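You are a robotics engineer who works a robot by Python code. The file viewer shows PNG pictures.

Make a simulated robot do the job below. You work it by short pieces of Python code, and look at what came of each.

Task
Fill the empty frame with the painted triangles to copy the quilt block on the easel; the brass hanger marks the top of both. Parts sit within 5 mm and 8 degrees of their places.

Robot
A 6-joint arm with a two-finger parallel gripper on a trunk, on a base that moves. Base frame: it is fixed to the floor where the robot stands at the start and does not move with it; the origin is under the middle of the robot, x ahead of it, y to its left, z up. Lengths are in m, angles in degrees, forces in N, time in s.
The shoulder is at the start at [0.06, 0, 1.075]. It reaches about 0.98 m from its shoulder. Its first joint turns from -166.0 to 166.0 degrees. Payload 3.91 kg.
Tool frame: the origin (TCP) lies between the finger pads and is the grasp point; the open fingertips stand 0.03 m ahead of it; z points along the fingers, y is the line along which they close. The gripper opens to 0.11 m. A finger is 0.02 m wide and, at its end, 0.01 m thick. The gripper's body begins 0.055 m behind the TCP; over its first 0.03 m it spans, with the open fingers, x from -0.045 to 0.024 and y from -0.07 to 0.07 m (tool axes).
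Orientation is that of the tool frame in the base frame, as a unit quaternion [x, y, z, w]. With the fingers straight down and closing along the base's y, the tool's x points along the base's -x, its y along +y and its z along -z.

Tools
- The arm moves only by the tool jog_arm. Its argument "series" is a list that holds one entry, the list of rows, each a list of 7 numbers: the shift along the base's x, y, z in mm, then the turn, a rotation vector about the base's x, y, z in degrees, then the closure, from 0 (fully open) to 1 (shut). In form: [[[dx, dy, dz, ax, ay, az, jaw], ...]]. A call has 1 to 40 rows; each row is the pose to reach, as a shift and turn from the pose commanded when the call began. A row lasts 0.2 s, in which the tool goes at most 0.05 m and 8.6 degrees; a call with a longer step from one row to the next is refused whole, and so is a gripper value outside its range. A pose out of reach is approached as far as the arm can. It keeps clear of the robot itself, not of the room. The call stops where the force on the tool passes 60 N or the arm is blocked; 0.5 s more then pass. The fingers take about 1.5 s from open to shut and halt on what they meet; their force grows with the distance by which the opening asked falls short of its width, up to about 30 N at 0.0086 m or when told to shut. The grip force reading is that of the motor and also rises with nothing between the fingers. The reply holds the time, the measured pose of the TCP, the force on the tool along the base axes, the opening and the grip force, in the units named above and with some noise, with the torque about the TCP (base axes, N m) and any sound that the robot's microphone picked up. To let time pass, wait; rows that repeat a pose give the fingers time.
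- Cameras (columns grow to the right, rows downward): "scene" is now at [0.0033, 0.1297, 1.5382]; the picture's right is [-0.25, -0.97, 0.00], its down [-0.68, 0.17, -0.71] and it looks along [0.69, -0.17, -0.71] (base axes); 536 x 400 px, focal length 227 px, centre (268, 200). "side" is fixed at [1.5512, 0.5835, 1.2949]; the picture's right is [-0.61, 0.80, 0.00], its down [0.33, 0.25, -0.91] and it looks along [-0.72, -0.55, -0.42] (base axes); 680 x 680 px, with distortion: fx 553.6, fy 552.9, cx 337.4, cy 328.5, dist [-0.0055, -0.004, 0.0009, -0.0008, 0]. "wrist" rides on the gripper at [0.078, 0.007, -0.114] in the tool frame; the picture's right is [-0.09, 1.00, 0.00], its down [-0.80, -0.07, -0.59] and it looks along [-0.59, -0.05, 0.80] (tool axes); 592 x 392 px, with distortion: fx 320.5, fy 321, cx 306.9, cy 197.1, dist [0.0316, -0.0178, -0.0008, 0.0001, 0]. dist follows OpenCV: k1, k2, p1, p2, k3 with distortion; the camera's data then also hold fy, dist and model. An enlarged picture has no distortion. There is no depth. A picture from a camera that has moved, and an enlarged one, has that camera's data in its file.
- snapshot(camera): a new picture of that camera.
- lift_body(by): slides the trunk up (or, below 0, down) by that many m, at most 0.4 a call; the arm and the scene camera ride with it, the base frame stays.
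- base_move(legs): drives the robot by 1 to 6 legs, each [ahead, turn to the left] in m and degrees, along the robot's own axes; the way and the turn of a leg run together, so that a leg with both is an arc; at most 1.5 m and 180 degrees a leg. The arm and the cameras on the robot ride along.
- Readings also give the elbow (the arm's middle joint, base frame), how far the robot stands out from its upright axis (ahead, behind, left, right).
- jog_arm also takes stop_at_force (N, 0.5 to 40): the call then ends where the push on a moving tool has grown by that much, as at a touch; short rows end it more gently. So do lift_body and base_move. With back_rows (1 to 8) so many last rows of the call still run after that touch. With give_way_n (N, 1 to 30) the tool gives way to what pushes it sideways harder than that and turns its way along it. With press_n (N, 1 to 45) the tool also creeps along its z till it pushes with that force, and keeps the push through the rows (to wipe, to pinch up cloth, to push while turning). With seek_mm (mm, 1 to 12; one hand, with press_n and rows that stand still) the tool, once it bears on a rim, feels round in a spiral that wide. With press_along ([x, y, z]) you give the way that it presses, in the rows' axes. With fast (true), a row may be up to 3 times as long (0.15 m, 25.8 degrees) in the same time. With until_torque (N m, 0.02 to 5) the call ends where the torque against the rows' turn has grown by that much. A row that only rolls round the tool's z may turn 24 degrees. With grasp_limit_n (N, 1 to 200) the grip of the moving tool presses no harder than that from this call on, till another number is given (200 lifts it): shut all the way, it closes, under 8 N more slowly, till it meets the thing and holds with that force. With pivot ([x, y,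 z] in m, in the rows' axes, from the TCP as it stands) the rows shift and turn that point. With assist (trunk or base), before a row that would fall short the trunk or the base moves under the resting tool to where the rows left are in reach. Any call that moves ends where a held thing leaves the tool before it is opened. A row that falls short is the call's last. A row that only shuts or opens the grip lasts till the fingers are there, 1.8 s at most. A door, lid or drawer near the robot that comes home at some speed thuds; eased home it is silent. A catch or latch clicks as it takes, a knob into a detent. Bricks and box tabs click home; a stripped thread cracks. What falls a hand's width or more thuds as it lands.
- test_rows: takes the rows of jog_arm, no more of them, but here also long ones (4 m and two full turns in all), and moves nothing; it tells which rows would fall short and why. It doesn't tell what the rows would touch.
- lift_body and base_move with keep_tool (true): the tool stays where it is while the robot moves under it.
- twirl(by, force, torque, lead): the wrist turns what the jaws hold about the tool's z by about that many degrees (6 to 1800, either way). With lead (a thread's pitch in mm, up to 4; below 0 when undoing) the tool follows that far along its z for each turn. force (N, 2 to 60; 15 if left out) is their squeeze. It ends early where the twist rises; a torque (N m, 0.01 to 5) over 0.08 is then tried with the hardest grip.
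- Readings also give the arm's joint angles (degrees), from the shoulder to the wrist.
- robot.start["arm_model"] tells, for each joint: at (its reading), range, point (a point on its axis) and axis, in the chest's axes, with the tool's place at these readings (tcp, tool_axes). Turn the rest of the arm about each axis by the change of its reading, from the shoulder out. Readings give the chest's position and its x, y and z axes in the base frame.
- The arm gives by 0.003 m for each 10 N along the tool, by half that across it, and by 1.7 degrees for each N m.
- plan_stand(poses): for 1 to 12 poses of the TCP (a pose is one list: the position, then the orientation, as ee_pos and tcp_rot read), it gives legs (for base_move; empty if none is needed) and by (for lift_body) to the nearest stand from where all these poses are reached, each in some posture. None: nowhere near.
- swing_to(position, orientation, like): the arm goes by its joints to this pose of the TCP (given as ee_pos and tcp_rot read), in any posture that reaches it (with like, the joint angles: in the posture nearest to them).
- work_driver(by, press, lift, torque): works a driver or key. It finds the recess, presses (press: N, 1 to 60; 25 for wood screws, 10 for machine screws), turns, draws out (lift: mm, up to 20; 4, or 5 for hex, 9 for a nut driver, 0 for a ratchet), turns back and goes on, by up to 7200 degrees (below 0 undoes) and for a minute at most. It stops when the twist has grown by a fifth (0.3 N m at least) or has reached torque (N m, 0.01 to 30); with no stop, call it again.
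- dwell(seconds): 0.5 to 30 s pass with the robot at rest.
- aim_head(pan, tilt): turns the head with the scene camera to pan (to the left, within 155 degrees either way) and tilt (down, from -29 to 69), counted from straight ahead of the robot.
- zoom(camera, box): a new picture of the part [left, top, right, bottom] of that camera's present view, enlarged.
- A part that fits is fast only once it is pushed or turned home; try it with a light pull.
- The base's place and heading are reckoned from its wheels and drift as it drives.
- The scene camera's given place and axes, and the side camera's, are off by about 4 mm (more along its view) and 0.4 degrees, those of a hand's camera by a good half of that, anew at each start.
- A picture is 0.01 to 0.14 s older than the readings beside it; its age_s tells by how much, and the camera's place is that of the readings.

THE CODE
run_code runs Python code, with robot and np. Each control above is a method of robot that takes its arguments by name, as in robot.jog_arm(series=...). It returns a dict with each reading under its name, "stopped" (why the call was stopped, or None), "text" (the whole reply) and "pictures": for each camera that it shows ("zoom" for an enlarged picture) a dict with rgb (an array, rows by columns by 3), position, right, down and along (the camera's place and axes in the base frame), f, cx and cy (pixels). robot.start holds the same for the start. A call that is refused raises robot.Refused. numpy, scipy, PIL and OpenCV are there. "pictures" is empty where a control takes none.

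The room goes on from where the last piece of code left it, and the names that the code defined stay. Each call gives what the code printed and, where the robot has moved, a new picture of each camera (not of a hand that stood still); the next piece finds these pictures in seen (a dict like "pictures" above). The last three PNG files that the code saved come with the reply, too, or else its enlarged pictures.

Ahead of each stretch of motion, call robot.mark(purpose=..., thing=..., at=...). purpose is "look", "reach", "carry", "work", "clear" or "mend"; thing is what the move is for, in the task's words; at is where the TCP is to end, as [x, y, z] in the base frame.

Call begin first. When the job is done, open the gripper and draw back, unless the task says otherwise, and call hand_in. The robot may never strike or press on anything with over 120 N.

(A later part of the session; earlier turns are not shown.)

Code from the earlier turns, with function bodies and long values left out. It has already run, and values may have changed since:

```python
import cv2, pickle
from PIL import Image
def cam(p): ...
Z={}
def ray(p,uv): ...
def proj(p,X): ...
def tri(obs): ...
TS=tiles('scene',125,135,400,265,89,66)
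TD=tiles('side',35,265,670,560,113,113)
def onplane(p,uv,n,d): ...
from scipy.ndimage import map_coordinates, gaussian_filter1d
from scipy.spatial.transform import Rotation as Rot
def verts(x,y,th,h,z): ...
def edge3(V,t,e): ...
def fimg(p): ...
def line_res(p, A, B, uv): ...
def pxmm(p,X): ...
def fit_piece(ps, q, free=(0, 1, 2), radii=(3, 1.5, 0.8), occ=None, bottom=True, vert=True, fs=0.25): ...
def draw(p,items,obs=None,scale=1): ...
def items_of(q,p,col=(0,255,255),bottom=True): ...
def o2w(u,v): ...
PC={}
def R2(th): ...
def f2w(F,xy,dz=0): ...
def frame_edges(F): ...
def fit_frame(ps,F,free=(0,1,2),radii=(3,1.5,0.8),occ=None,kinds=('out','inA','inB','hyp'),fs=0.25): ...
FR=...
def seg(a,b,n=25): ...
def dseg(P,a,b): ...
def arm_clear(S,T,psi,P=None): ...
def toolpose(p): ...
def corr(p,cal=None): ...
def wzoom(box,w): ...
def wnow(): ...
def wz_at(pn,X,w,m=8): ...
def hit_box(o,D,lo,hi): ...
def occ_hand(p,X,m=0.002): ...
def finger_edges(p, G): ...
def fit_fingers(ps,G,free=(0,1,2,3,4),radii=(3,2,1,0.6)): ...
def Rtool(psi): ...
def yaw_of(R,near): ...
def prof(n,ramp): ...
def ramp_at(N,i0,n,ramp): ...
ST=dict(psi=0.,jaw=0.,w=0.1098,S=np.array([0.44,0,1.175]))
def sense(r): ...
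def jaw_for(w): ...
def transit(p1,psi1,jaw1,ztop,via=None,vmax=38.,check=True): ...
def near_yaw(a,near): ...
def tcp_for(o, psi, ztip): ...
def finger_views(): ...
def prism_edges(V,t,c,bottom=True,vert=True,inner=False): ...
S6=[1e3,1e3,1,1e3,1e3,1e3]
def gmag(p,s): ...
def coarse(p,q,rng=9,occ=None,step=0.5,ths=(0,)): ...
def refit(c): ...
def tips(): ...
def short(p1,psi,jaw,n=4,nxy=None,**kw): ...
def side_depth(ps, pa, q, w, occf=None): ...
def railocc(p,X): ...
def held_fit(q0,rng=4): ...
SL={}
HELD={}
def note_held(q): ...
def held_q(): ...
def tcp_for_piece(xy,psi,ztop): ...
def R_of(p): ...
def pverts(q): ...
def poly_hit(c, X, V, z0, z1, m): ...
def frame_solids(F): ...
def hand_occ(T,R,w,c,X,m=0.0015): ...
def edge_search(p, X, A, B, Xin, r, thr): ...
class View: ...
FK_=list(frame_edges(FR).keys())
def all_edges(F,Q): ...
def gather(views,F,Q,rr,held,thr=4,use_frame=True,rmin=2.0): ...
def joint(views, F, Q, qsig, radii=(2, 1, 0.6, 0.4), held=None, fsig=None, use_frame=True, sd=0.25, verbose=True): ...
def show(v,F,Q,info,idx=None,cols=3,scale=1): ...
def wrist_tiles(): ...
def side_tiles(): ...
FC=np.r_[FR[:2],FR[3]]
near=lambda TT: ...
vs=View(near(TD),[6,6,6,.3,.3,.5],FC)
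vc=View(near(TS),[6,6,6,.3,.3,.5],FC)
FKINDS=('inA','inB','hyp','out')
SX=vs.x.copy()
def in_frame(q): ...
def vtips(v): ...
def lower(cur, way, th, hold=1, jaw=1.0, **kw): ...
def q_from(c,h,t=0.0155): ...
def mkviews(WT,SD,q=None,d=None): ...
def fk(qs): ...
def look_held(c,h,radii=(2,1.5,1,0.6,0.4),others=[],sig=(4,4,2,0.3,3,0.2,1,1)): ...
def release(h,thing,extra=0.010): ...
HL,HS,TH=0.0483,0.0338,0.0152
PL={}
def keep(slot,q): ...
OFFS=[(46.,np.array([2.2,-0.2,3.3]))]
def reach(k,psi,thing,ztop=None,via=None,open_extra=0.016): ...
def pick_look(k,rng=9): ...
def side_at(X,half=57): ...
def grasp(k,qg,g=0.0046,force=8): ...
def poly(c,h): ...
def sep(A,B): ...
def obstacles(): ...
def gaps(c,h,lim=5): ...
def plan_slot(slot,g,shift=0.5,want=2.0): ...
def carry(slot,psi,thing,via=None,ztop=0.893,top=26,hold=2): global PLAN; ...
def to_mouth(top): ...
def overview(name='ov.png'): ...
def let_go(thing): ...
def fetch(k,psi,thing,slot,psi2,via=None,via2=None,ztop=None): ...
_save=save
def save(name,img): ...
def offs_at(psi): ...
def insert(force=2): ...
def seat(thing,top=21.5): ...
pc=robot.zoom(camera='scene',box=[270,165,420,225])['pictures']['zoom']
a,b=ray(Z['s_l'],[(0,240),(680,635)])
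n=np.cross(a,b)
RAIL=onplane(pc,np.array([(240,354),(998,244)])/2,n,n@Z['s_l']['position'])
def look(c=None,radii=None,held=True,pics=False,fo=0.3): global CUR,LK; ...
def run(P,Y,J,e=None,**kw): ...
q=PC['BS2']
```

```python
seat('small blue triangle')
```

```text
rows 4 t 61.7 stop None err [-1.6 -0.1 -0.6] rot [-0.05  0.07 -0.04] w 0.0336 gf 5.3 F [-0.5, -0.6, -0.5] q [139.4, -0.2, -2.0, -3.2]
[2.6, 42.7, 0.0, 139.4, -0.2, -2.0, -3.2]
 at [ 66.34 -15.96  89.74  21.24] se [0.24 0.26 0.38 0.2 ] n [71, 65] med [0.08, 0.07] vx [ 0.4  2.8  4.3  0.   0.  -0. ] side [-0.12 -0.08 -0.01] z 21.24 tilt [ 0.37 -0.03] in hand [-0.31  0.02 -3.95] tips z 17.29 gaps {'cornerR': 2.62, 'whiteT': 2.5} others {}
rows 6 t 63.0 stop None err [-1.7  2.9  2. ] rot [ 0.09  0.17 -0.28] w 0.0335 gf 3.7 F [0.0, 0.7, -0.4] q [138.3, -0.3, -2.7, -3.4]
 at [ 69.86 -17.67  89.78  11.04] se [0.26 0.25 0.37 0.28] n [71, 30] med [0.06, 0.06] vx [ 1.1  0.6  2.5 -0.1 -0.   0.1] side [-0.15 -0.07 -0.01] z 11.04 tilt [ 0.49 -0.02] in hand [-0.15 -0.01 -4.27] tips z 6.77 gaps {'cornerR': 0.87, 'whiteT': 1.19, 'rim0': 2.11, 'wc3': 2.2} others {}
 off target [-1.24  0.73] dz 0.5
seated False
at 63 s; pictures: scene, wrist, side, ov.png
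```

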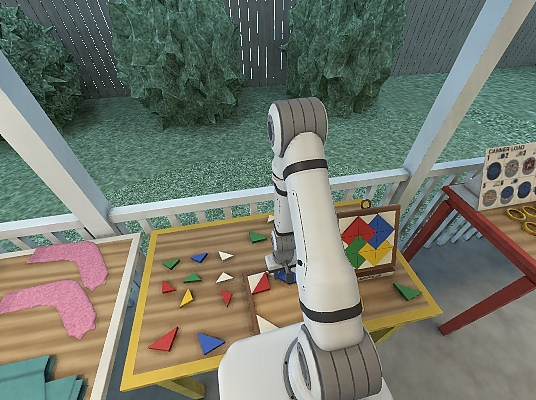

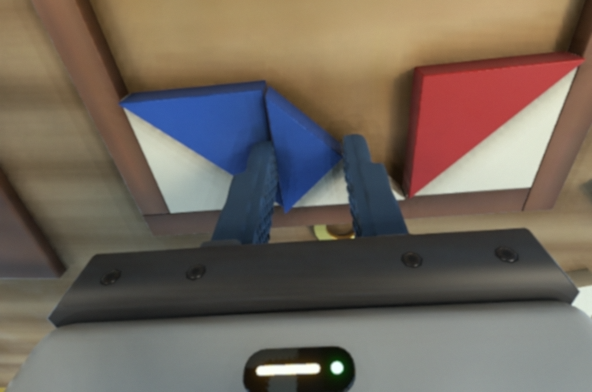

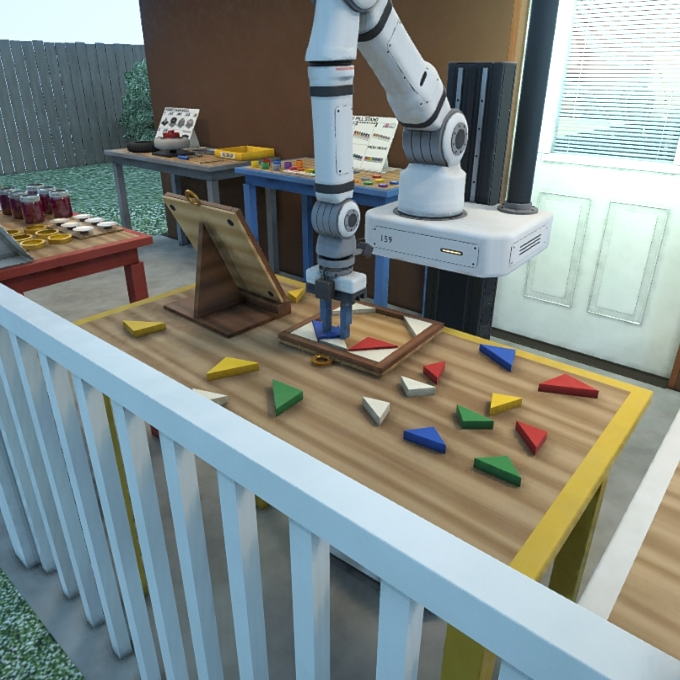

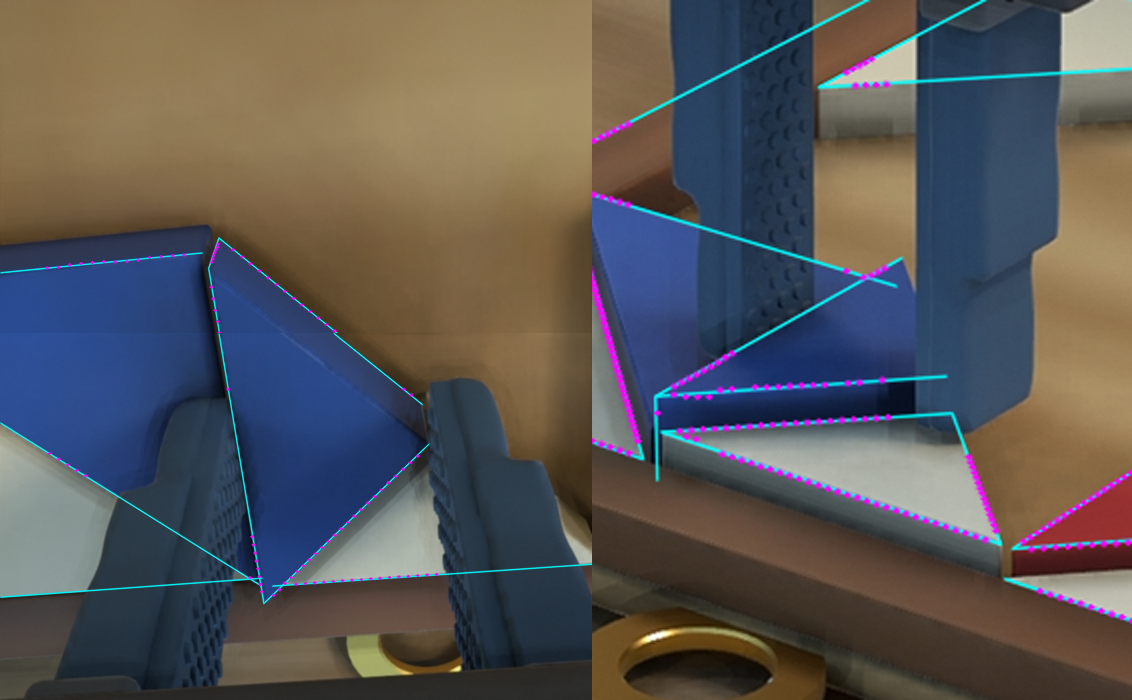

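```python
def nudge():
    t,zr=PLAN['tgt'],PLAN['zr'];lower(CUR,[(*((CUR[:2]+t)/2),(CUR[3]+zr)/2),(*t,zr)],PLAN['th'],hold=0);look([*t,PLAN['th'],zr])
    err=CUR[:2]-t;print(' off target',np.round(err,2),'dz',round(CUR[3]-zr,2))
    return np.abs(err).max()<1.0 and -0.8<CUR[3]-zr<1.6 and np.abs(LK['raw'][6:]).max()<2
def let_go(thing):
    c=CUR.copy();release(HELD['h'],thing);u=R2(c[2])@[1,0]
    look([*(c[:2]+0.4*u),c[2],5.0],held=False);s=SL[PLAN['slot']]
    d=CUR[:2]-c[:2];print(' shift on release (to apex, along)',np.round([d@u,d@R2(90)@u],2),'from nominal',np.round(CUR[:2]-s['o']*1e3,2))
    ok=abs((LK['raw'][4]-FR[3])*1e3-5)<1.0 and np.abs(LK['raw'][6:]).max()<1.5
    keep(PLAN['slot'],LK['Q'][0]);return ok
print(nudge() and let_go('small blue triangle'));overview()
```

```text
rows 2 t 63.6 stop None err [ 1.6 -2.1  0.3] rot [0.02 0.06 0.28] w 0.0335 gf 4.2 F [-0.1, 0.3, -0.6] q [138.0, -0.6, -2.5, -3.8]
 at [ 71.13 -19.04  90.37  10.91] se [0.24 0.23 0.38 0.28] n [66, 32] med [0.05, 0.06] vx [-0.5  2.1  2.7 -0.1  0.   0.1] side [-0.12 -0.06 -0.01] z 10.91 tilt [ 0.52 -0.02] in hand [-0.14 -0.01 -4.23] tips z 6.68 gaps {'cornerR': -0.19, 'whiteT': 1.04, 'rim0': 0.66, 'wc3': 0.45} others {}
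 off target [ 0.03 -0.64] dz 0.37
rows 1 t 64.4 stop None err [ 0.2  0.1 -0.2] rot [0.01 0.08 0.  ] w 0.0434 gf 0.1 F [-0.2, -0.6, -0.3] q [138.0, -0.5, -2.5, -3.9]
 at [ 71.78 -17.79  90.19   5.01] se [0.24 0.2  0.37 0.19] n [84, 61] med [0.06, 0.05] vx [-0.5  2.1  2.6 -0.1  0.   0. ] side [-0.16 -0.06 -0.01] z 5.08 tilt [ 0.05 -0.06] in hand [-0.63  1.15  1.33] tips z 6.4 gaps {'cornerR': 1.14, 'whiteT': -0.06, 'rim0': 0.07, 'wc3': 1.12} others {}
 shift on release (to apex, along) [ 1.24 -0.65] from nominal [ 1.78 -0.29]
True
at 64 s; pictures: scene, wrist, side, ov.png
```

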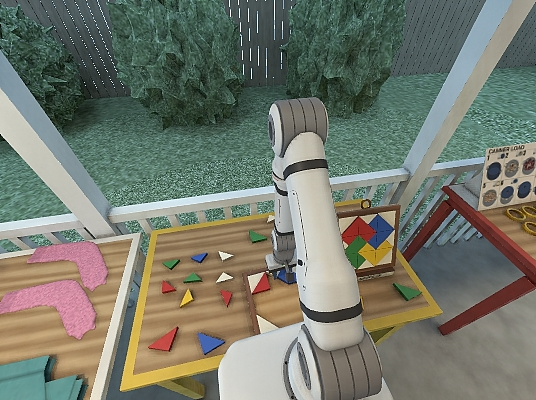

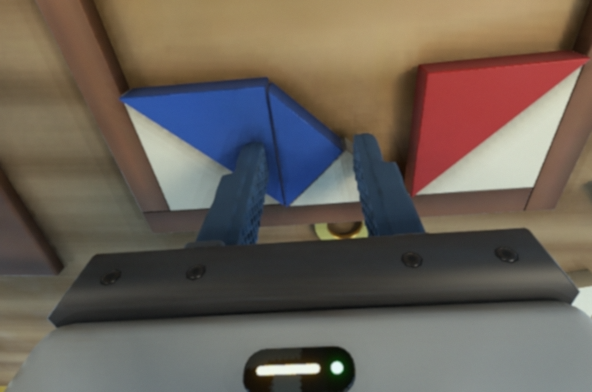

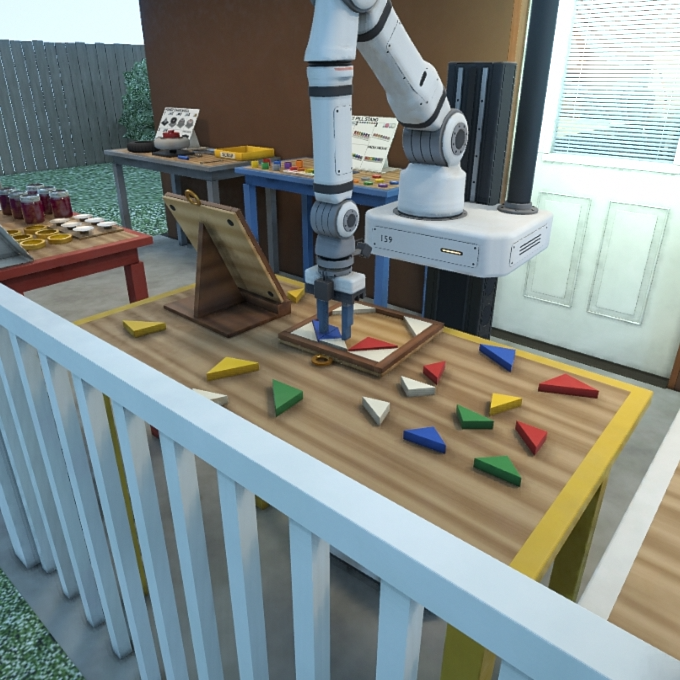

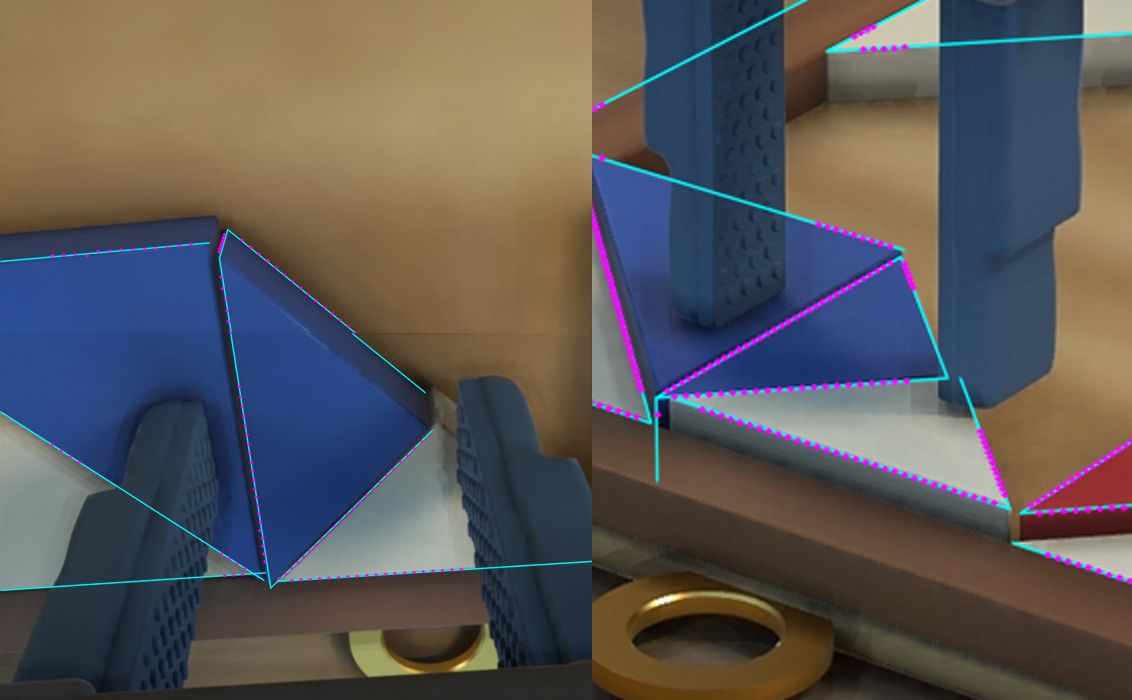

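```python
TG={'edgeT':(54.2,17.4)}
def plan_slot(slot,g,want=2.2):
    s=SL[slot];h=HL if s['sz']=='L' else HS;th=s['th'];u=R2(th)@[1,0];Rk=R2(-90*'TRBL'.index(slot[-1]))
    aim=Rk@np.array(TG.get(slot,{'corner':(53.4,53.4),'white':(88.5,0),'small':(71.0,-18.7),'edge':(54.2,17.5),'mid':(20.2,0)}[slot[:-1]]))
    O={k:v for k,v in obstacles().items() if sep(poly([*aim,th],h),v[0])<11}
    d=np.arange(-5,5.01,0.1);D=np.stack(np.meshgrid(d,d),-1).reshape(-1,2);A=poly([*aim,th],h);G=np.full(len(D),99.)
    for B,z in O.values():
        b=np.full(len(D),-99.)
        for P,Q,sg in((A,B,-1),(B,A,1)):
            for i in range(len(P)):
                e=P[(i+1)%len(P)]-P[i];n=np.array([e[1],-e[0]])/np.linalg.norm(e);b=np.maximum(b,((Q-P[i])@n).min()+sg*D@n)
        G=np.minimum(G,b)
    n=np.linalg.norm(D,axis=1);tgt=aim if slot in TG else aim+D[np.argmax(np.minimum(G,0.25)*20-n)]
    i=np.argmax(np.minimum(G,want)*6-np.linalg.norm(aim+D-tgt,axis=1));ent=aim+D[i]
    surf=-10;v=np.array([-u[1],u[0]])
    for sg in(1,-1):
        Fp=np.array([tgt+sg*(u*a+v*b) for a,b in((h*500-1,-12),(h*500+17,-12),(h*500+17,12),(h*500-1,12))])
        for B,z in obstacles().values():
            if sep(Fp,B)<0.5:surf=max(surf,z)
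    zr=max(5.3,surf+g+0.7)
    print(slot,'target',np.round(tgt,2),gaps([*tgt,th],h,3.5),'entry',np.round(ent,2),'clear',round(G[i],2),'release top',round(zr,1))
    return dict(slot=slot,tgt=tgt,ent=ent,th=th,zr=zr,h=h,clear=G[i])
def grasp(k,qg,g=0.0043,force=8):
    psi=ST['psi']+((qg[2]-90-ST['psi']+90)%180-90);p1=tcp_for(qg,psi,qg[4]-g);p0=ST['T']
    u=np.r_[prof(4,2),1,1];v=np.r_[ramp_at(4,0,3,1.5),1,1]
    P=np.c_[p0[:2]+v[:,None]*(p1[:2]-p0[:2]),p0[2]+u*(p1[2]-p0[2])];j0=ST['jaw'];j1=jaw_for(qg[3]+0.008)
    r=run(P,ST['psi']+v*(psi-ST['psi']),[j0,j0,j0,(j0+j1)/2,j1,1.0],grasp_limit_n=force)
    X=tips();q,pa,obs=held_fit(np.r_[X[:2],qg[2],qg[3],X[2]+g,TH],rng=3);note_held(q)
    save('held.png',draw(pa,items_of(q,pa),obs,1))
    return r,abs(r['gripper_width']-qg[3])<0.0015 and 0.003<-HELD['d'][2]<0.0065
def reach(k,psi,thing,ztop=None,via=None,open_extra=0.016):
    q=PC[k];psi=psi+((q[2]-90-psi+90)%180-90);o=offs_at(psi)-offs_at(0.);o[2]=0;p1=tcp_for(q,psi,q[4]+0.018)-o*1e-3
    P,Y,J=transit(p1,psi,jaw_for(q[3]+open_extra),ztop or 0.892,via)
    robot.mark(purpose='reach',thing=thing,at=[round(float(v),4) for v in p1-[0,0,0.0223]])
    return run(P,Y,J)
def pick_look(k,rng=9):
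    q=PC[k].copy();q[:2]-=(offs_at(ST['psi'])-offs_at(0.))[:2]*1e-3;pn=ST['pn'];V=verts(*q[:5]);pa=wz_at(pn,np.vstack([V,V-[0,0,TH]]),ST['w'],m=18)
    qc=coarse(pa,q,rng=rng,occ=occ_hand)
    q1,info,obs=fit_piece([pa],qc,radii=(1.5,1.0),occ=occ_hand)
    q1,info,obs=fit_piece([pa],q1,free=(0,1,2,4),radii=(1.2,0.8,0.5),occ=occ_hand)
    d=Rtool(ST['psi']).T@(np.r_[q1[:2],q1[4]]-tips())
    print(k,'seen',np.round(q1*S6,2),info,'moved',np.round((q1-q)[[0,1,2,4]]*[1e3,1e3,1,1e3],1),'from tips',np.round(d*1e3,1))
    save('pick.png',draw(pa,items_of(q1,pa),obs,1))
    return q1,info[0]<0.08 and info[1]>55 and abs(q1[4]-q[4])<0.004
fetch('RL1',-66,'large red triangle','edgeT',-134,via=(0.80,0.25),via2=(0.80,0.25))
```

```text
path 18 {'d': 0.337, 'fore': 0.149, 'wrist': 0.132, 'hand': 0.094} dmax 0.459 q7 [ -4. 129.] step 0.038
rows 18 t 68.5 stop None err [-0.3 -0.7 -1.6] rot [-0.2  -0.03 -0.06] w 0.0643 gf 0.2 F [0.3, -0.2, 0.4] q [118.3, -0.3, 14.1, 129.7]
RL1 seen [ 648.66  394.02 -156.36   48.3   813.34   15.2 ] (0.037, 108) moved [ 4.4 -1.1 -0.1 -0.2] from tips [-2.1  4.2 16.5]
rows 6 t 71.0 stop None err [-0.3  0.3  0.7] rot [ 0.09 -0.06  0.04] w 0.0479 gf 8.8 F [0.3, -0.6, 0.0] q [117.1, 0.0, 12.1, 128.7]
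piece [ 648.3549  394.2179 -156.5013   48.3     814.9259   15.2   ] (0.024, 86) in hand (tool x,y,z) [-0.13 -0.08 -5.23] ang -0.18
edgeT target [54.2 17.4] {'cornerR': 2.21, 'whiteT': -0.94, 'cornerT': 1.79, 'smallT': 1.17, 'rim0': 0.27, 'wc0': 1.22} entry [49.4 17. ] clear 2.17 release top 10.9
path 17 {'d': 0.315, 'fore': 0.189, 'wrist': 0.172, 'hand': 0.147} dmax 0.464 q7 [129. 137.] step 0.037
rows 19 t 75.0 stop None err [-0.1 -1.2  1.1] rot [ 0.05 -0.07 -0.03] w 0.0477 gf 8.2 F [-0.2, -0.1, 0.1] q [142.7, -1.4, -4.4, 138.2]
[-3.2, 41.6, 0.0, 142.7, -1.4, -4.4, 138.2]
 at [ 47.39  16.62 135.07  26.72] se [0.23 0.21 0.23 0.19] n [98, 115] med [0.07, 0.06] vx [ 3.4  7.   3.1  0.1  0.3 -0. ] side [-0.17 -0.06  0.02] z 26.72 tilt [-0.13  0.15] in hand [-0.14 -0.08 -5.  ] tips z 21.72 gaps {'whiteT': 3.42, 'cornerT': 2.55} others {}
at 75 s; pictures: scene, wrist, side, ov.png
```

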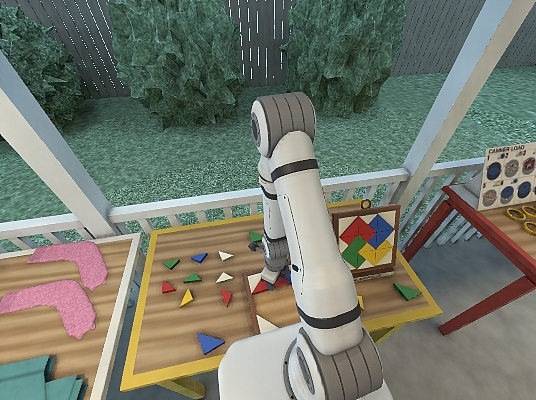

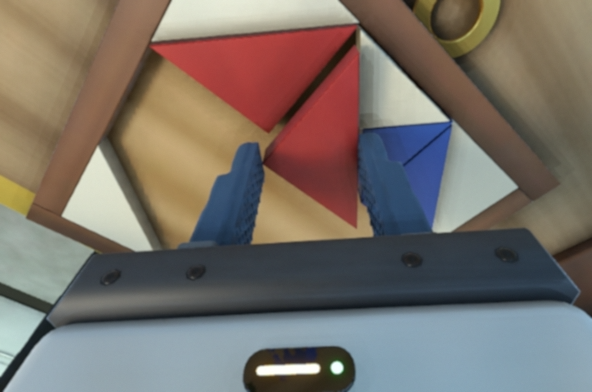

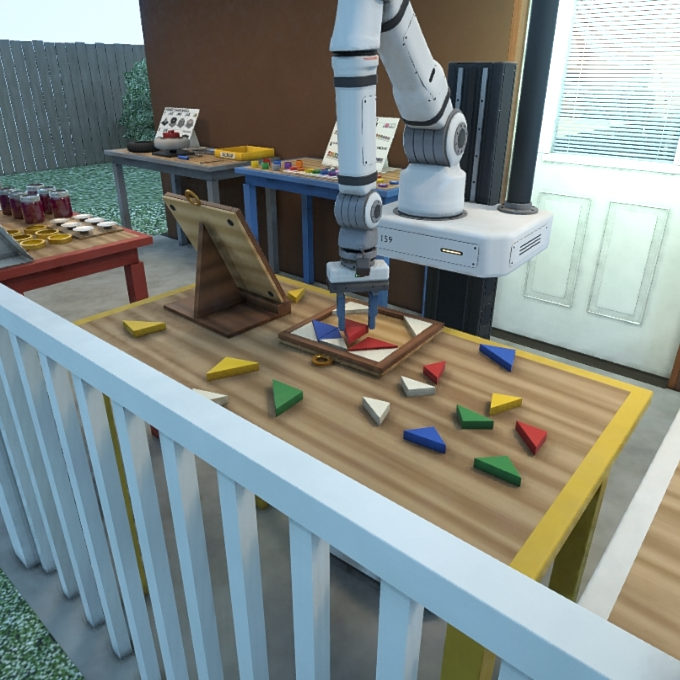

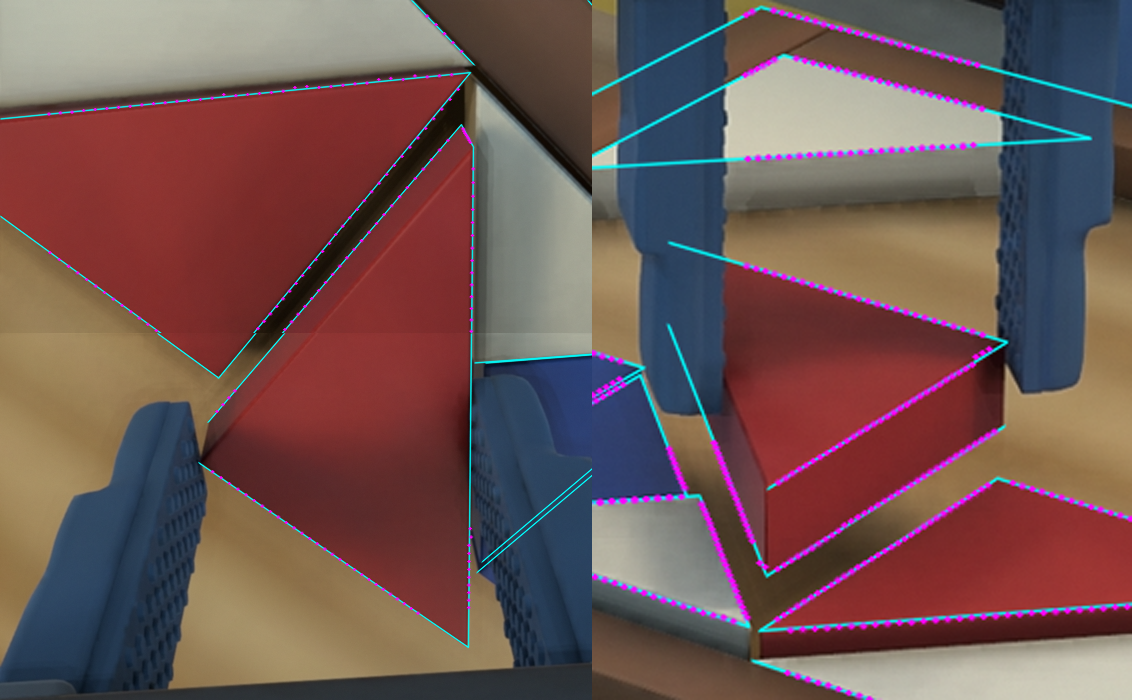

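```python
def enter(**kw):
    e,zr=PLAN['ent'],PLAN['zr'];c=CUR;z=c[3];z1=zr+0.5
    way=[(*(c[:2]+(e-c[:2])*0.7),z-1.0)] if np.linalg.norm(e-c[:2])>1.5 else []
    way+=[(*e,z-(z-z1)*f) for f in(0.17,0.5,0.85,1)]
    lower(CUR,way,PLAN['th'],hold=0,**kw);look([*e,PLAN['th'],z1+0.3])
    return np.abs(CUR[:2]-e).max()<2.5 and abs(CUR[3]-z1)<2 and np.abs(LK['raw'][6:]).max()<2
def slide():
    t,zr=PLAN['tgt'],PLAN['zr'];c=CUR;fs=(0.3,0.75,1) if np.linalg.norm(t-c[:2])>3 else(0.5,1)
    lower(CUR,[(*(c[:2]+(t-c[:2])*f),c[3]+(zr-c[3])*f) for f in fs],PLAN['th'],hold=0);look([*t,PLAN['th'],zr],fo=0.6)
    err=CUR[:2]-t;print(' off target',np.round(err,2),'dz',round(CUR[3]-zr,2))
    return np.abs(err).max()<1.1 and -0.8<CUR[3]-zr<1.6 and np.abs(LK['raw'][6:]).max()<2
def seat(thing):
    ok=enter() and slide() and let_go(thing);overview();print('seated',ok);return ok
PLAN['ent']=np.array([48.2,16.5]);print(gaps([48.2,16.5,135],HL))
seat('large red triangle')
```

```text
{'cornerR': 3.93, 'whiteT': 2.76, 'cornerT': 2.65, 'smallT': 4.86}
rows 4 t 76.1 stop None err [-0.5  0.8 -0.3] rot [0.17 0.12 0.11] w 0.0477 gf 8.0 F [-0.4, 0.1, -0.5] q [141.7, -0.9, -6.3, 137.7]
 at [ 48.03  16.5  135.07  11.1 ] se [0.29 0.41 0.27 0.3 ] n [63, 59] med [0.07, 0.06] vx [ 3.8  6.2  3.2  0.   0.1 -0.1] side [-0.15 -0.07  0.01] z 11.1 tilt [-0.18  0.11] in hand [-0.17 -0.1  -4.87] tips z 6.23 gaps {'whiteT': 2.96, 'cornerT': 2.7} others {}
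rows 3 t 77.0 stop None err [-1.2 -0.2 -0.1] rot [ 0.07 -0.02  0.07] w 0.0477 gf 8.3 F [-0.6, -0.3, 0.0] q [140.8, -1.0, -5.5, 137.9]
 at [ 54.11  17.3  135.01  10.54] se [0.34 0.47 0.29 0.33] n [58, 61] med [0.07, 0.07] vx [ 4.8  6.5  2.8  0.1  0.1 -0.1] side [-0.17 -0.07  0.  ] z 10.54 tilt [-0.18  0.26] in hand [-0.21  0.03 -4.89] tips z 5.65 gaps {'cornerR': 2.55, 'whiteT': -0.56, 'cornerT': 2.0, 'smallT': 1.53, 'rim0': 0.37, 'wc0': 1.32} others {'cornerR': [-0.14, -0.29, 0.08], 'whiteT': [0.35, 0.05, 0.0], 'smallT': [0.35, 0.08, -0.04]}
 off target [-0.09 -0.1 ] dz -0.39
rows 1 t 77.7 stop None err [2.  1.1 0.1] rot [ 0.16 -0.05 -0.11] w 0.0577 gf 0.1 F [-0.6, -0.1, -0.9] q [140.7, -1.0, -5.3, 137.9]
 at [ 54.26  17.49 134.64   5.  ] se [0.34 0.44 0.28 0.32] n [65, 65] med [0.09, 0.07] vx [ 3.4  5.4  3.4  0.   0.1 -0. ] side [-0.16 -0.06  0.  ] z 4.8 tilt [0.49 0.89] in hand [-0.61 -0.25  1.46] tips z 6.26 gaps {'cornerR': 2.99, 'whiteT': -0.62, 'cornerT': 1.69, 'smallT': 1.67, 'rim0': 0.11, 'wc0': 1.45} others {}
 shift on release (to apex, along) [ 0.03 -0.24] from nominal [ 1.76 -0.01]
seated True
at 78 s; pictures: scene, wrist, side, ov.png
```

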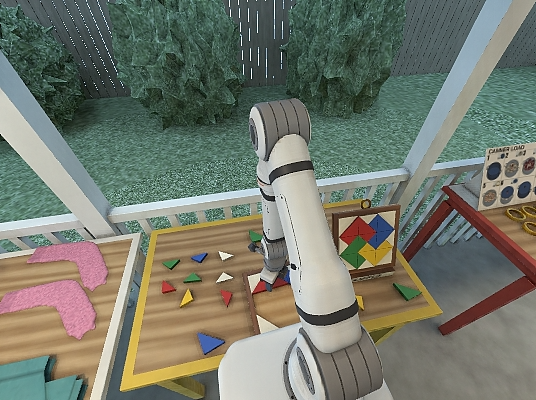

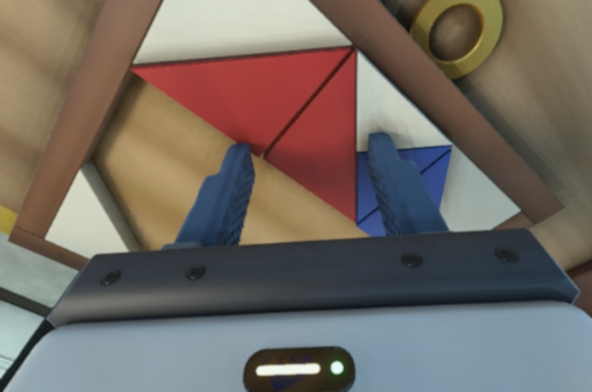

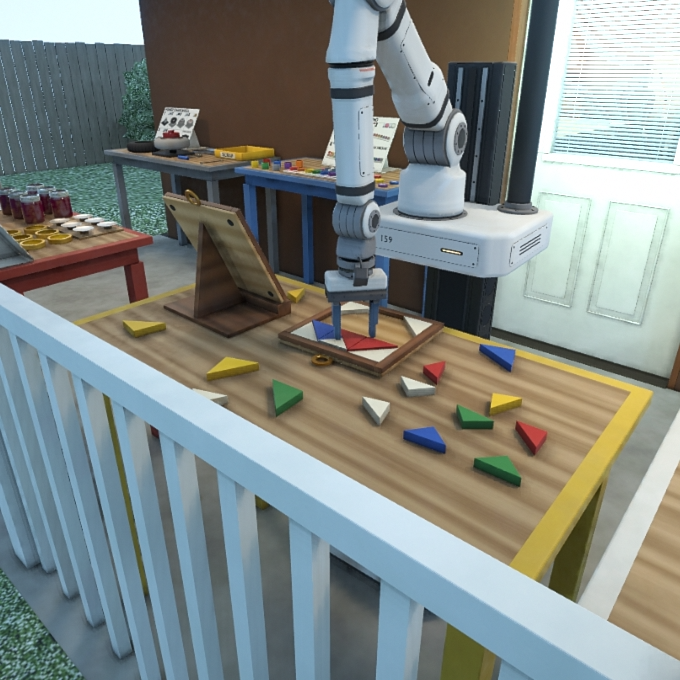

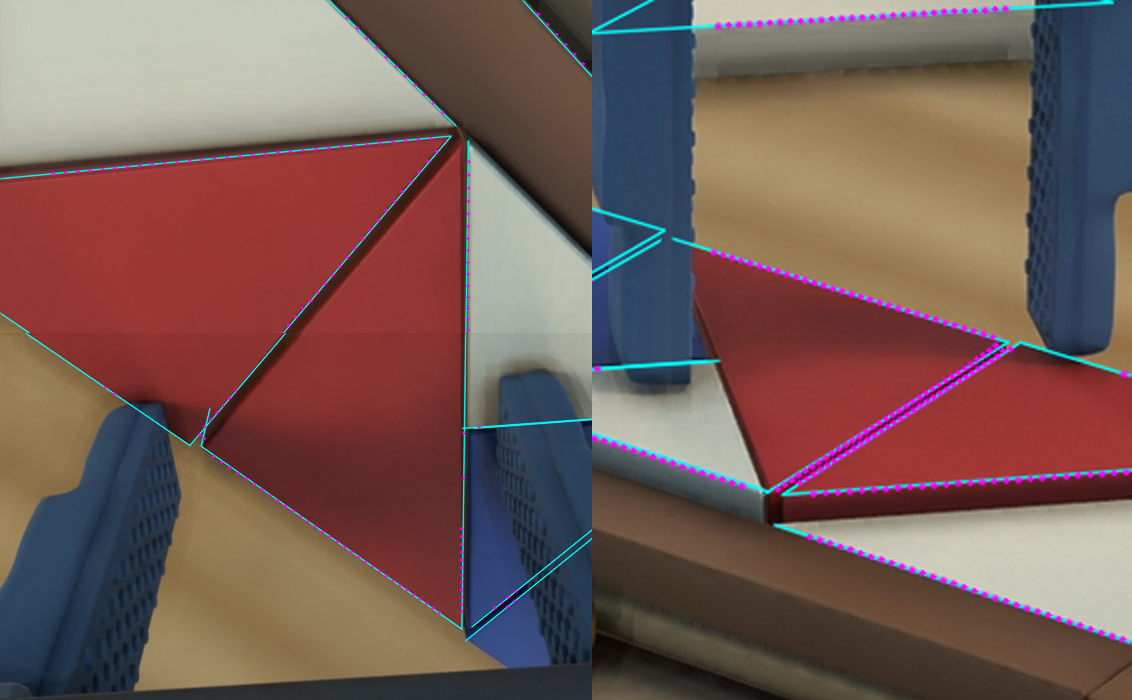

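```python
_es=edge_search
def edge_search(p,X,A,B,Xin,r,thr,top=False):
    if not top:return _es(p,X,A,B,Xin,r,thr)
    a,b=proj(p,[A,B]);t=(b-a)/np.linalg.norm(b-a);nn=np.array([-t[1],t[0]]);uv=proj(p,X);F=fimg(p);H,W=F.shape[:2]
    if (proj(p,Xin)[0]-a)@nn>0:nn=-nn
    # pixels per mm across the edge, in the top face's plane
    M=(A+B)/2;e=(B-A)/np.linalg.norm(B-A);w_=np.cross(e,[0,0,1.]);s=abs((proj(p,M+1e-3*w_)[0]-proj(p,M)[0])@nn)
    ri=max(r,1.6*s,2.5);m=ri+6;uv=uv[(uv[:,0]>m)&(uv[:,0]<W-m)&(uv[:,1]>m)&(uv[:,1]<H-m)]
    if len(uv)==0:return uv
    k=np.arange(-ri-3,r+3.01,0.5);w=np.arange(-3,3.1,1.)
    G=uv[:,None,None,:]+k[None,:,None,None]*nn+w[None,None,:,None]*t-0.5
    pr=np.stack([map_coordinates(F[...,c],[G[...,1],G[...,0]],order=1,mode='nearest').mean(2) for c in range(3)],-1)
    dp=gaussian_filter1d(pr,1.2,axis=1,order=1)*2;g=np.linalg.norm(dp,axis=2);df=pr-pr[:,:3].mean(1,keepdims=True);g=np.where((df*dp).sum(2)>0,g,0);out=[]
    for j in range(len(uv)):
        gj=g[j];pk=np.where((gj[1:-1]>=gj[:-2])&(gj[1:-1]>gj[2:])&(gj[1:-1]>thr)&(gj[:-2]>0)&(gj[2:]>0)&(k[1:-1]<=r)&(k[1:-1]>=-ri))[0]+1
        if len(pk)==0:continue
        i=pk[gj[pk]>=min(0.3*gj[pk].max(),7)][0];d=0.5*(gj[i-1]-gj[i+1])/(gj[i-1]-2*gj[i]+gj[i+1]-1e-9)
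        out.append(uv[j]+(k[i]+0.5*d)*nn)
    return np.array(out).reshape(-1,2)
import inspect
def gather(views,F,Q,rr,held,thr=4,use_frame=True,rmin=2.0):
    Ed=all_edges(F,Q);hv=[v for v in views if v.hand];O=[];nf=len(FK_);sol=frame_solids(F);PV=[pverts(q) for q in Q]
    for v in views:v.apply()
    up=[V[:,2].mean()>F[3]+0.007 for V,B in PV]
    for vi,v in enumerate(views):
        c=v.c;cand=[]
        for ei,k in enumerate(FK_):
            if k[0] not in FKINDS:continue
            A,B=Ed[ei];R=R2(90*k[1]);a,b,L=F[4:7]
            Xin=f2w(F,R@np.array({'out':(a,0),'inA':(a-L/3,a-L/3),'inB':(a-L/3,-a+L/3),'hyp':(a,a)}[k[0]]))[0]
            if k[0]=='out':
                n=np.cross(B-A,[0,0,1]);n/=np.linalg.norm(n);n*=-np.sign(n@(Xin-A));w=c-(A+B)/2
                if n@w/np.linalg.norm(w)>-0.02:continue
            cand.append((ei,-1,Xin,False))
        for j,(V,Bv) in enumerate(PV):
            vis=[]
            for i in range(3):
                a,b=V[i],V[(i+1)%3];n=np.array([b[1]-a[1],a[0]-b[0],0]);n/=np.linalg.norm(n);w=c-(a+b)/2;vis.append(n@w/np.linalg.norm(w))
            for i in range(3):
                base=nf+9*j+3*i;free=held is not None and j in held
                if vis[i]<=0 or (not up[j] and vis[i]>0.08) or vis[i]>0.45:cand.append((base,j,V.mean(0),not up[j]))
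                if (free and vis[i]>0) or vis[i]>0.12:cand.append((base+1,j,V.mean(0),False))
                if free and vis[i]*vis[i-1]<0 and max(vis[i],vis[i-1])>0.15:cand.append((base+2,j,(V.mean(0)+Bv.mean(0))/2,False))
        for ei,j,Xin,top in cand:
            A,B=Ed[ei];ax=v.pics[0]['along']
            if min((A-c)@ax,(B-c)@ax)<0.02:continue
            L=np.linalg.norm(B-A);mg=min((0.005 if top else 0.003)/L,0.25);X=A+np.linspace(mg,1-mg,max(3,int(L/0.002)))[:,None]*(B-A);ok=np.ones(len(X),bool)
            for h in hv[-1:] if not v.hand else [v]:ok&=~hand_occ(h.T,h.Rt,h.w,c,X,(0.0015 if v.hand else 0.003)+0.0007*top)
            if getattr(v,'occ',None):ok&=~v.occ(c,X)
            for jj,(V,Bv) in enumerate(PV):
                if jj==j or not ok.any():continue
                if up[jj] or j<0 or (ei-nf)%3:ok&=~poly_hit(c,X,V,Bv[:,2].mean(),V[:,2].mean(),0.0008+(rr*1e-3 if up[jj] else 0))
            if j>=0 and min(A[2],B[2])<F[3]+0.001:
                for s_ in sol:ok&=~poly_hit(c,X,s_,F[3]-0.02,F[3],0.0005)
            X=X[ok]
            for p in v.pics:
                if not len(X):break
                uv0=proj(p,X);H,W=p['rgb'].shape[:2];pm=pxmm(p,(A+B)/2);r=max(rmin,rr*pm);m=max(r,1.6*pm*top)+7;ins=(uv0>m).all(1)&(uv0[:,0]<W-m)&(uv0[:,1]<H-m)
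                if not ins.any():continue
                uv=edge_search(p,X[ins],A,B,Xin,r,thr,top);X=X[~ins]
                if len(uv):O.append((vi,ei,p,uv,j))
    return O
ks=list(PL);Q=[PL[k] for k in ks]
F_,Q,info=joint([LK['vw'],LK['v2']],FR,Q,[[1.5,1.5,1,0,0,0,0,0]]*len(ks),radii=(1.2,0.8,0.6,0.5))
for k,q in zip(ks,Q):print(k,np.round(in_frame(PL[k]),2),'->',np.round(in_frame(q),2))
_save('a.png',show(LK['vw'],FR,Q,info))
```

```text
view 0 x [3.45 5.38 3.76 0.06 0.16 0.01] n 593 med 0.109
 view 1 x [ 3.55  5.88  2.64  0.13 -0.01  0.21] n 909 med 0.078
cornerR [ 52.19 -53.58 135.43   5.  ] -> [ 52.31 -53.53 135.07   5.  ]
whiteT [ 87.86   0.59 179.9    5.  ] -> [ 88.53  -0.11 179.97   5.  ]
cornerT [ 53.08  53.51 225.22   5.  ] -> [ 52.96  53.41 225.28   5.  ]
smallT [ 72.34 -17.88  90.1    5.  ] -> [ 71.73 -18.05  90.13   5.  ]
edgeT [ 54.26  17.49 134.64   5.  ] -> [ 53.72  17.5  135.37   5.  ]
at 78 s; pictures: a.png
```

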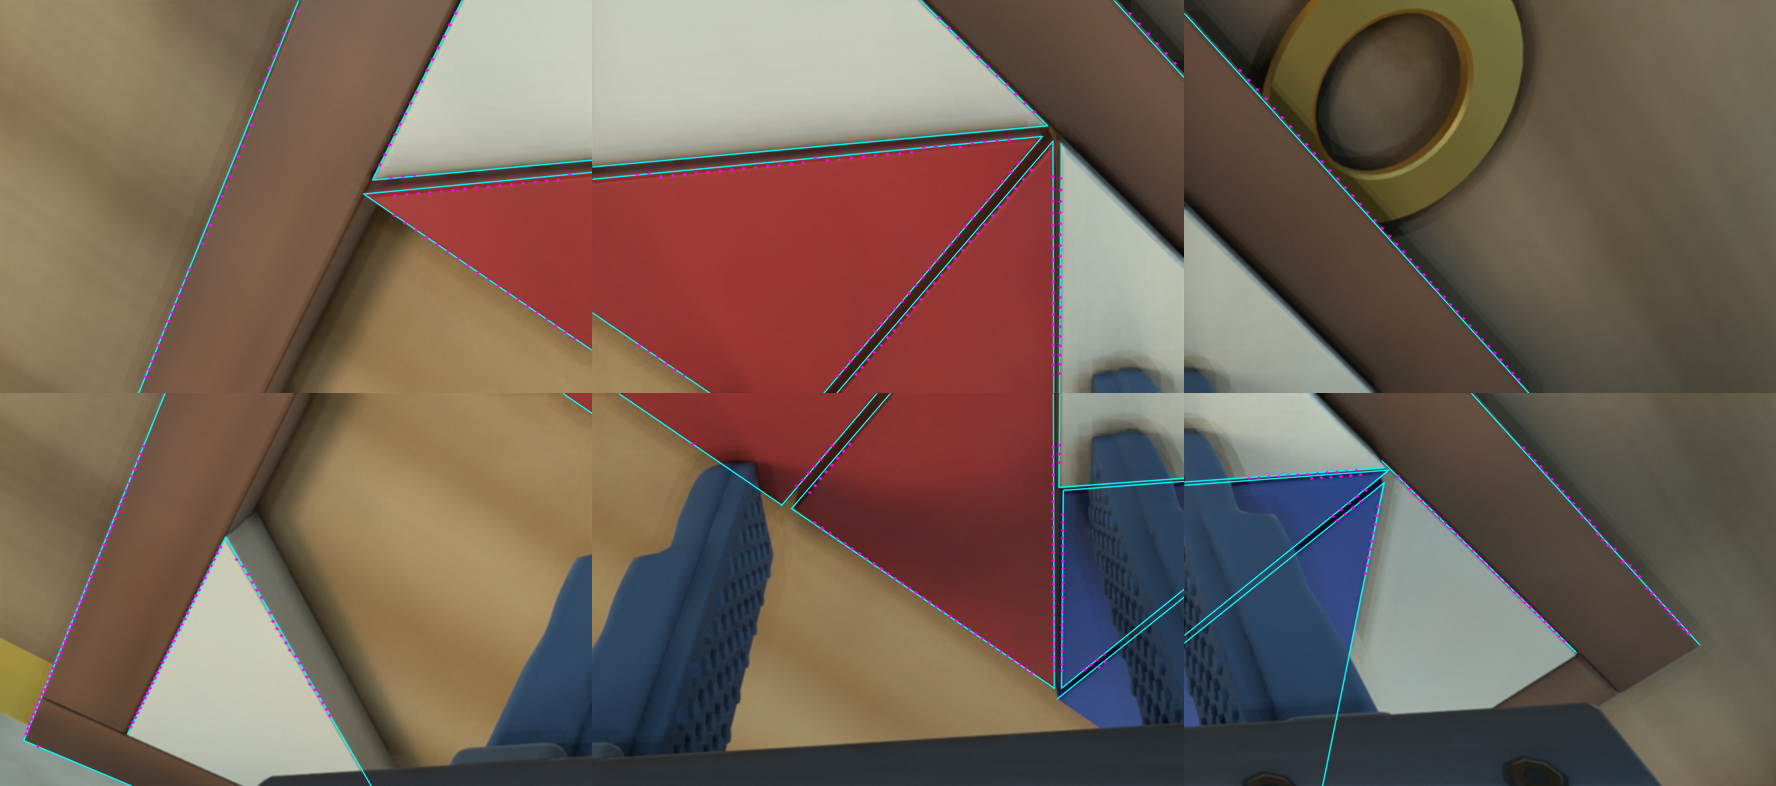

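```python
_es2=edge_search
def edge_search(p,X,A,B,Xin,r,thr,top=False):
    uv=_es2(p,X,A,B,Xin,r,thr,top)
    if top and len(uv):
        M=(A+B)/2;n=np.cross(B-A,[0,0,1.]);n/=np.linalg.norm(n);n*=-np.sign(n@(Xin-M));w=p['position']-M
        if n@w/np.linalg.norm(w)>0.08 and 'T' in p:uv=uv+proj(p,M+0.0004*n)-proj(p,M)     # the bevel facing the camera
    return uv
F_,Q,info=joint([LK['vw'],LK['v2']],FR,Q,[[1.5,1.5,1,0,0,0,0,0]]*len(ks),radii=(0.8,0.6,0.5))
for k,q in zip(ks,Q):PL[k]=q;print(k,np.round(in_frame(q),2))
def posed(TT,v):
    c,R,_=v.pose();return [dict(p,position=c,right=R[0],down=R[1],along=R[2]) for p in TT]
TS2,TD2=posed(TS,vc),posed(TD,vs);PW={}
for k,q in PC.items():
    q0=q+[0.002,0.003,0,0,0.0032,0];inview=lambda TT:[p for p in TT if (lambda uv:((uv>0)&(uv<p['rgb'].shape[1::-1])).all(1).any())(proj(p,verts(*q0[:5])))]
    res=[]
    for TT,skip in((TS2,('YL2',)),(TD2,('GL2','W4','YS2'))):
        if k in skip:continue
        ps=inview(TT);pb=max(ps,key=lambda p:-np.abs(proj(p,np.r_[q0[:2],q0[4]])[0]/p['rgb'].shape[1::-1]-0.5).max())
        qc=coarse(pb,q0,rng=12);qq,inf,_=fit_piece(ps,qc,radii=(2,1.2,1));res.append(qq)
    PW[k]=res[0];print(k,[np.round((r_-q)[:3]*[1e3,1e3,1],1).tolist() for r_ in res])
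print([(round(p),np.round(o,1).tolist()) for p,o in OFFS],offs_at(0.),offs_at(-60.))
```

```text
view 0 x [ 3.49  5.33  3.94  0.06  0.11 -0.  ] n 607 med 0.101
 view 1 x [ 3.54  5.88  2.64  0.13 -0.01  0.21] n 926 med 0.074
cornerR [ 52.39 -53.49 134.99   5.  ]
whiteT [ 88.53  -0.01 179.86   5.  ]
cornerT [ 52.95  53.3  225.38   5.  ]
smallT [ 71.29 -18.03  90.17   5.  ]
edgeT [ 53.72  17.44 135.38   5.  ]
BL1 [[2.4, 2.5, -0.2], [1.1, 2.0, -0.3]]
GL1 [[0.8, 2.8, -0.4], [-0.3, 2.2, -0.3]]
GL2 [[-0.2, 6.4, -0.2]]
YL1 [[-0.2, 3.7, -0.1], [-0.9, 3.0, 0.1]]
YL2 [[8.6, 5.0, 0.3]]
W2 [[2.2, 2.8, -0.1], [0.6, 1.8, -0.1]]
W3 [[2.2, 2.5, -0.7], [0.7, 1.8, -0.5]]
W4 [[0.8, 3.2, 0.1]]
RS1 [[2.9, 2.5, -0.1], [2.6, 2.2, -0.2]]
RS2 [[0.2, -0.5, -0.1], [0.9, 1.9, -0.0]]
GS1 [[2.9, 2.5, -0.2], [2.1, 1.9, -0.4]]
GS2 [[2.4, 2.4, -0.5], [1.8, 2.0, -0.5]]
BS1 [[2.3, 2.4, -0.3], [1.4, 1.8, -0.4]]
YS1 [[2.6, 2.5, -0.1], [1.9, 2.1, -0.5]]
YS2 [[0.5, 4.7, -0.2]]
[(46, [2.2, -0.2, 3.3]), (91, [3.7, -0.4, 2.2]), (-44, [0.2, 6.0, 3.2]), (1, [-0.0, 1.8, 4.0]), (-133, [3.4, 7.0, 3.1])] [-0.3577  2.204   3.1431] [0.1634 5.6616 3.1431]
at 78 s; pictures: none, as the robot has not moved
```

```python
PW['RS2']=PC['RS2']+[0.0018,0.0024,0,0,0.0032,0];PC=PW
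def reach(k,psi,thing,ztop=None,via=None,open_extra=0.016):
    q=PC[k];psi=psi+((q[2]-90-psi+90)%180-90);p1=tcp_for(q,psi,q[4]+0.018)-offs_at(psi)*1e-3
    P,Y,J=transit(p1,psi,jaw_for(q[3]+open_extra),ztop or 0.890,via)
    robot.mark(purpose='reach',thing=thing,at=[round(float(v),4) for v in p1-[0,0,0.0223]])
    return run(P,Y,J)
def pick_look(k,rng=9):
    q=PC[k].copy();q[[0,1,4]]-=offs_at(ST['psi'])*1e-3;pn=ST['pn'];V=verts(*q[:5]);pa=wz_at(pn,np.vstack([V,V-[0,0,TH]]),ST['w'],m=18)
    qc=coarse(pa,q,rng=rng,occ=occ_hand)
    q1,info,obs=fit_piece([pa],qc,radii=(1.5,1.0),occ=occ_hand)
    q1,info,obs=fit_piece([pa],q1,free=(0,1,2,4),radii=(1.2,0.8,0.5),occ=occ_hand)
    d=Rtool(ST['psi']).T@(np.r_[q1[:2],q1[4]]-tips())
    print(k,'seen',np.round(q1*S6,2),info,'moved',np.round((q1-q)[[0,1,2,4]]*[1e3,1e3,1,1e3],1),'from tips',np.round(d*1e3,1))
    save('pick.png',draw(pa,items_of(q1,pa),obs,1))
    return q1,info[0]<0.08 and info[1]>55 and abs(q1[4]-q[4])<0.004
# order for the second stand
import random,functools
COL={'R':'red','B':'blue','G':'green','Y':'yellow','W':'white'};SA=np.array([0.325,0])
need={'cornerL':[],'whiteR':[],'whiteB':[],'whiteL':[],'smallR':['whiteR'],'smallB':['whiteB','cornerL'],'smallL':['whiteL'],'edgeR':['smallR'],'edgeB':['smallB'],'edgeL':['smallL','cornerL']}
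for m in 'TRBL':need['mid'+m]=['edgeR','edgeB','edgeL']
need['whiteB']=['cornerL'];need['whiteL']=['cornerL']
pcs=[k for k in PC if k!='YL2'];az=lambda p:np.degrees(np.arctan2(p[1]-SA[1],p[0]-SA[0]))
opts={}
for s in need:
    sp=f2w(FR,SL[s]['o'])[0,:2];opts[s]=[]
    for k in pcs:
        if COL[k[0]]!=SL[s]['col'] or (k[1]=='L')!=(SL[s]['sz']=='L'):continue
        for sg in(1,-1):
            for a in [near_yaw(PC[k][2]-90*sg,0)+d for d in(-360,0,360)]:
                for b in [near_yaw(SL[s]['th']+1.4-90*sg,0)+d for d in(-360,0,360)]:
                    if abs(az(PC[k])-a)<160 and abs(az(sp)-b)<160:opts[s].append((k,a,b,sp))
cost=lambda p,a,q,b:max(np.linalg.norm(p-q)/0.038,abs(a-b)/8.2)+0.15*abs(a-b)/8.2
beam=[(0,f2w(FR,SL['cornerB']['o'])[0,:2],-43.6,())]
for step in range(14):
    nx={}
    for c,p,a,seq in beam:
        ds={x[0] for x in seq};dk={x[1] for x in seq}
        for s in need:
            if s in ds or not all(n in ds for n in need[s]):continue
            for k,a1,b1,sp in opts[s]:
                if k in dk:continue
                cc=c+cost(p,a,PC[k][:2],a1)+cost(PC[k][:2],a1,sp,b1);key=(frozenset(ds|{s}),frozenset(dk|{k}),s,round(b1))
                if key not in nx or nx[key][0]>cc:nx[key]=(cc,sp,b1,seq+((s,k,round(a1),round(b1)),))
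    beam=sorted(nx.values(),key=lambda x:x[0])[:3000]
ORDER=beam[0][3];print(beam[0][0],ORDER)
reach('YL2',-59.6,'large yellow triangle',via=(1.08,0.0),ztop=0.90);qg,ok=pick_look('YL2');print(ok)
if ok:print(grasp('YL2',qg)[1])
_save('a.png',np.array(Image.open('/tmp/held.jpg')))
```

```text
304.6328453508322 (('cornerL', 'GL2', -126, 46), ('whiteR', 'W2', 58, 1), ('smallR', 'YS2', 23, 91), ('whiteL', 'W4', 107, 1), ('smallL', 'RS1', 45, 91), ('whiteB', 'W3', 92, 91), ('smallB', 'GS2', 82, 1), ('edgeR', 'BL1', 60, -44), ('edgeB', 'YL1', -27, 46), ('edgeL', 'GL1', 47, 136), ('midR', 'BS1', 95, 1), ('midT', 'RS2', 15, -89), ('midL', 'GS1', -91, 1), ('midB', 'YS1', -26, 91))
path 21 {'d': 0.32, 'fore': 0.044, 'wrist': 0.072, 'hand': 0.059} dmax 0.659 q7 [ 23. 137.] step 0.037
rows 21 t 82.5 stop None err [-0.7  1.3 -0.8] rot [0.21 0.19 0.24] w 0.0651 gf 0.0 F [-0.1, -0.3, 0.4] q [74.1, 0.0, 42.2, 22.7]
YL2 seen [ 966.14 -383.72   30.95   48.3   814.45   15.2 ] (0.032, 110) moved [-0.6  4.3  0.1  0.9] from tips [ 2.3  1.8 16.3]
True
rows 6 t 84.9 stop None err [ 0.8 -2.5  0. ] rot [ 0.21 -0.06 -0.01] w 0.0478 gf 7.7 F [-0.5, -0.2, 1.3] q [73.5, 0.2, 40.5, 22.7]
piece [ 966.2879 -385.0134   30.9011   48.3     814.0002   15.2   ] (0.025, 98) in hand (tool x,y,z) [ 1.27  0.01 -3.83] ang -0.03
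True
at 85 s; pictures: scene, wrist, side, a.png
```

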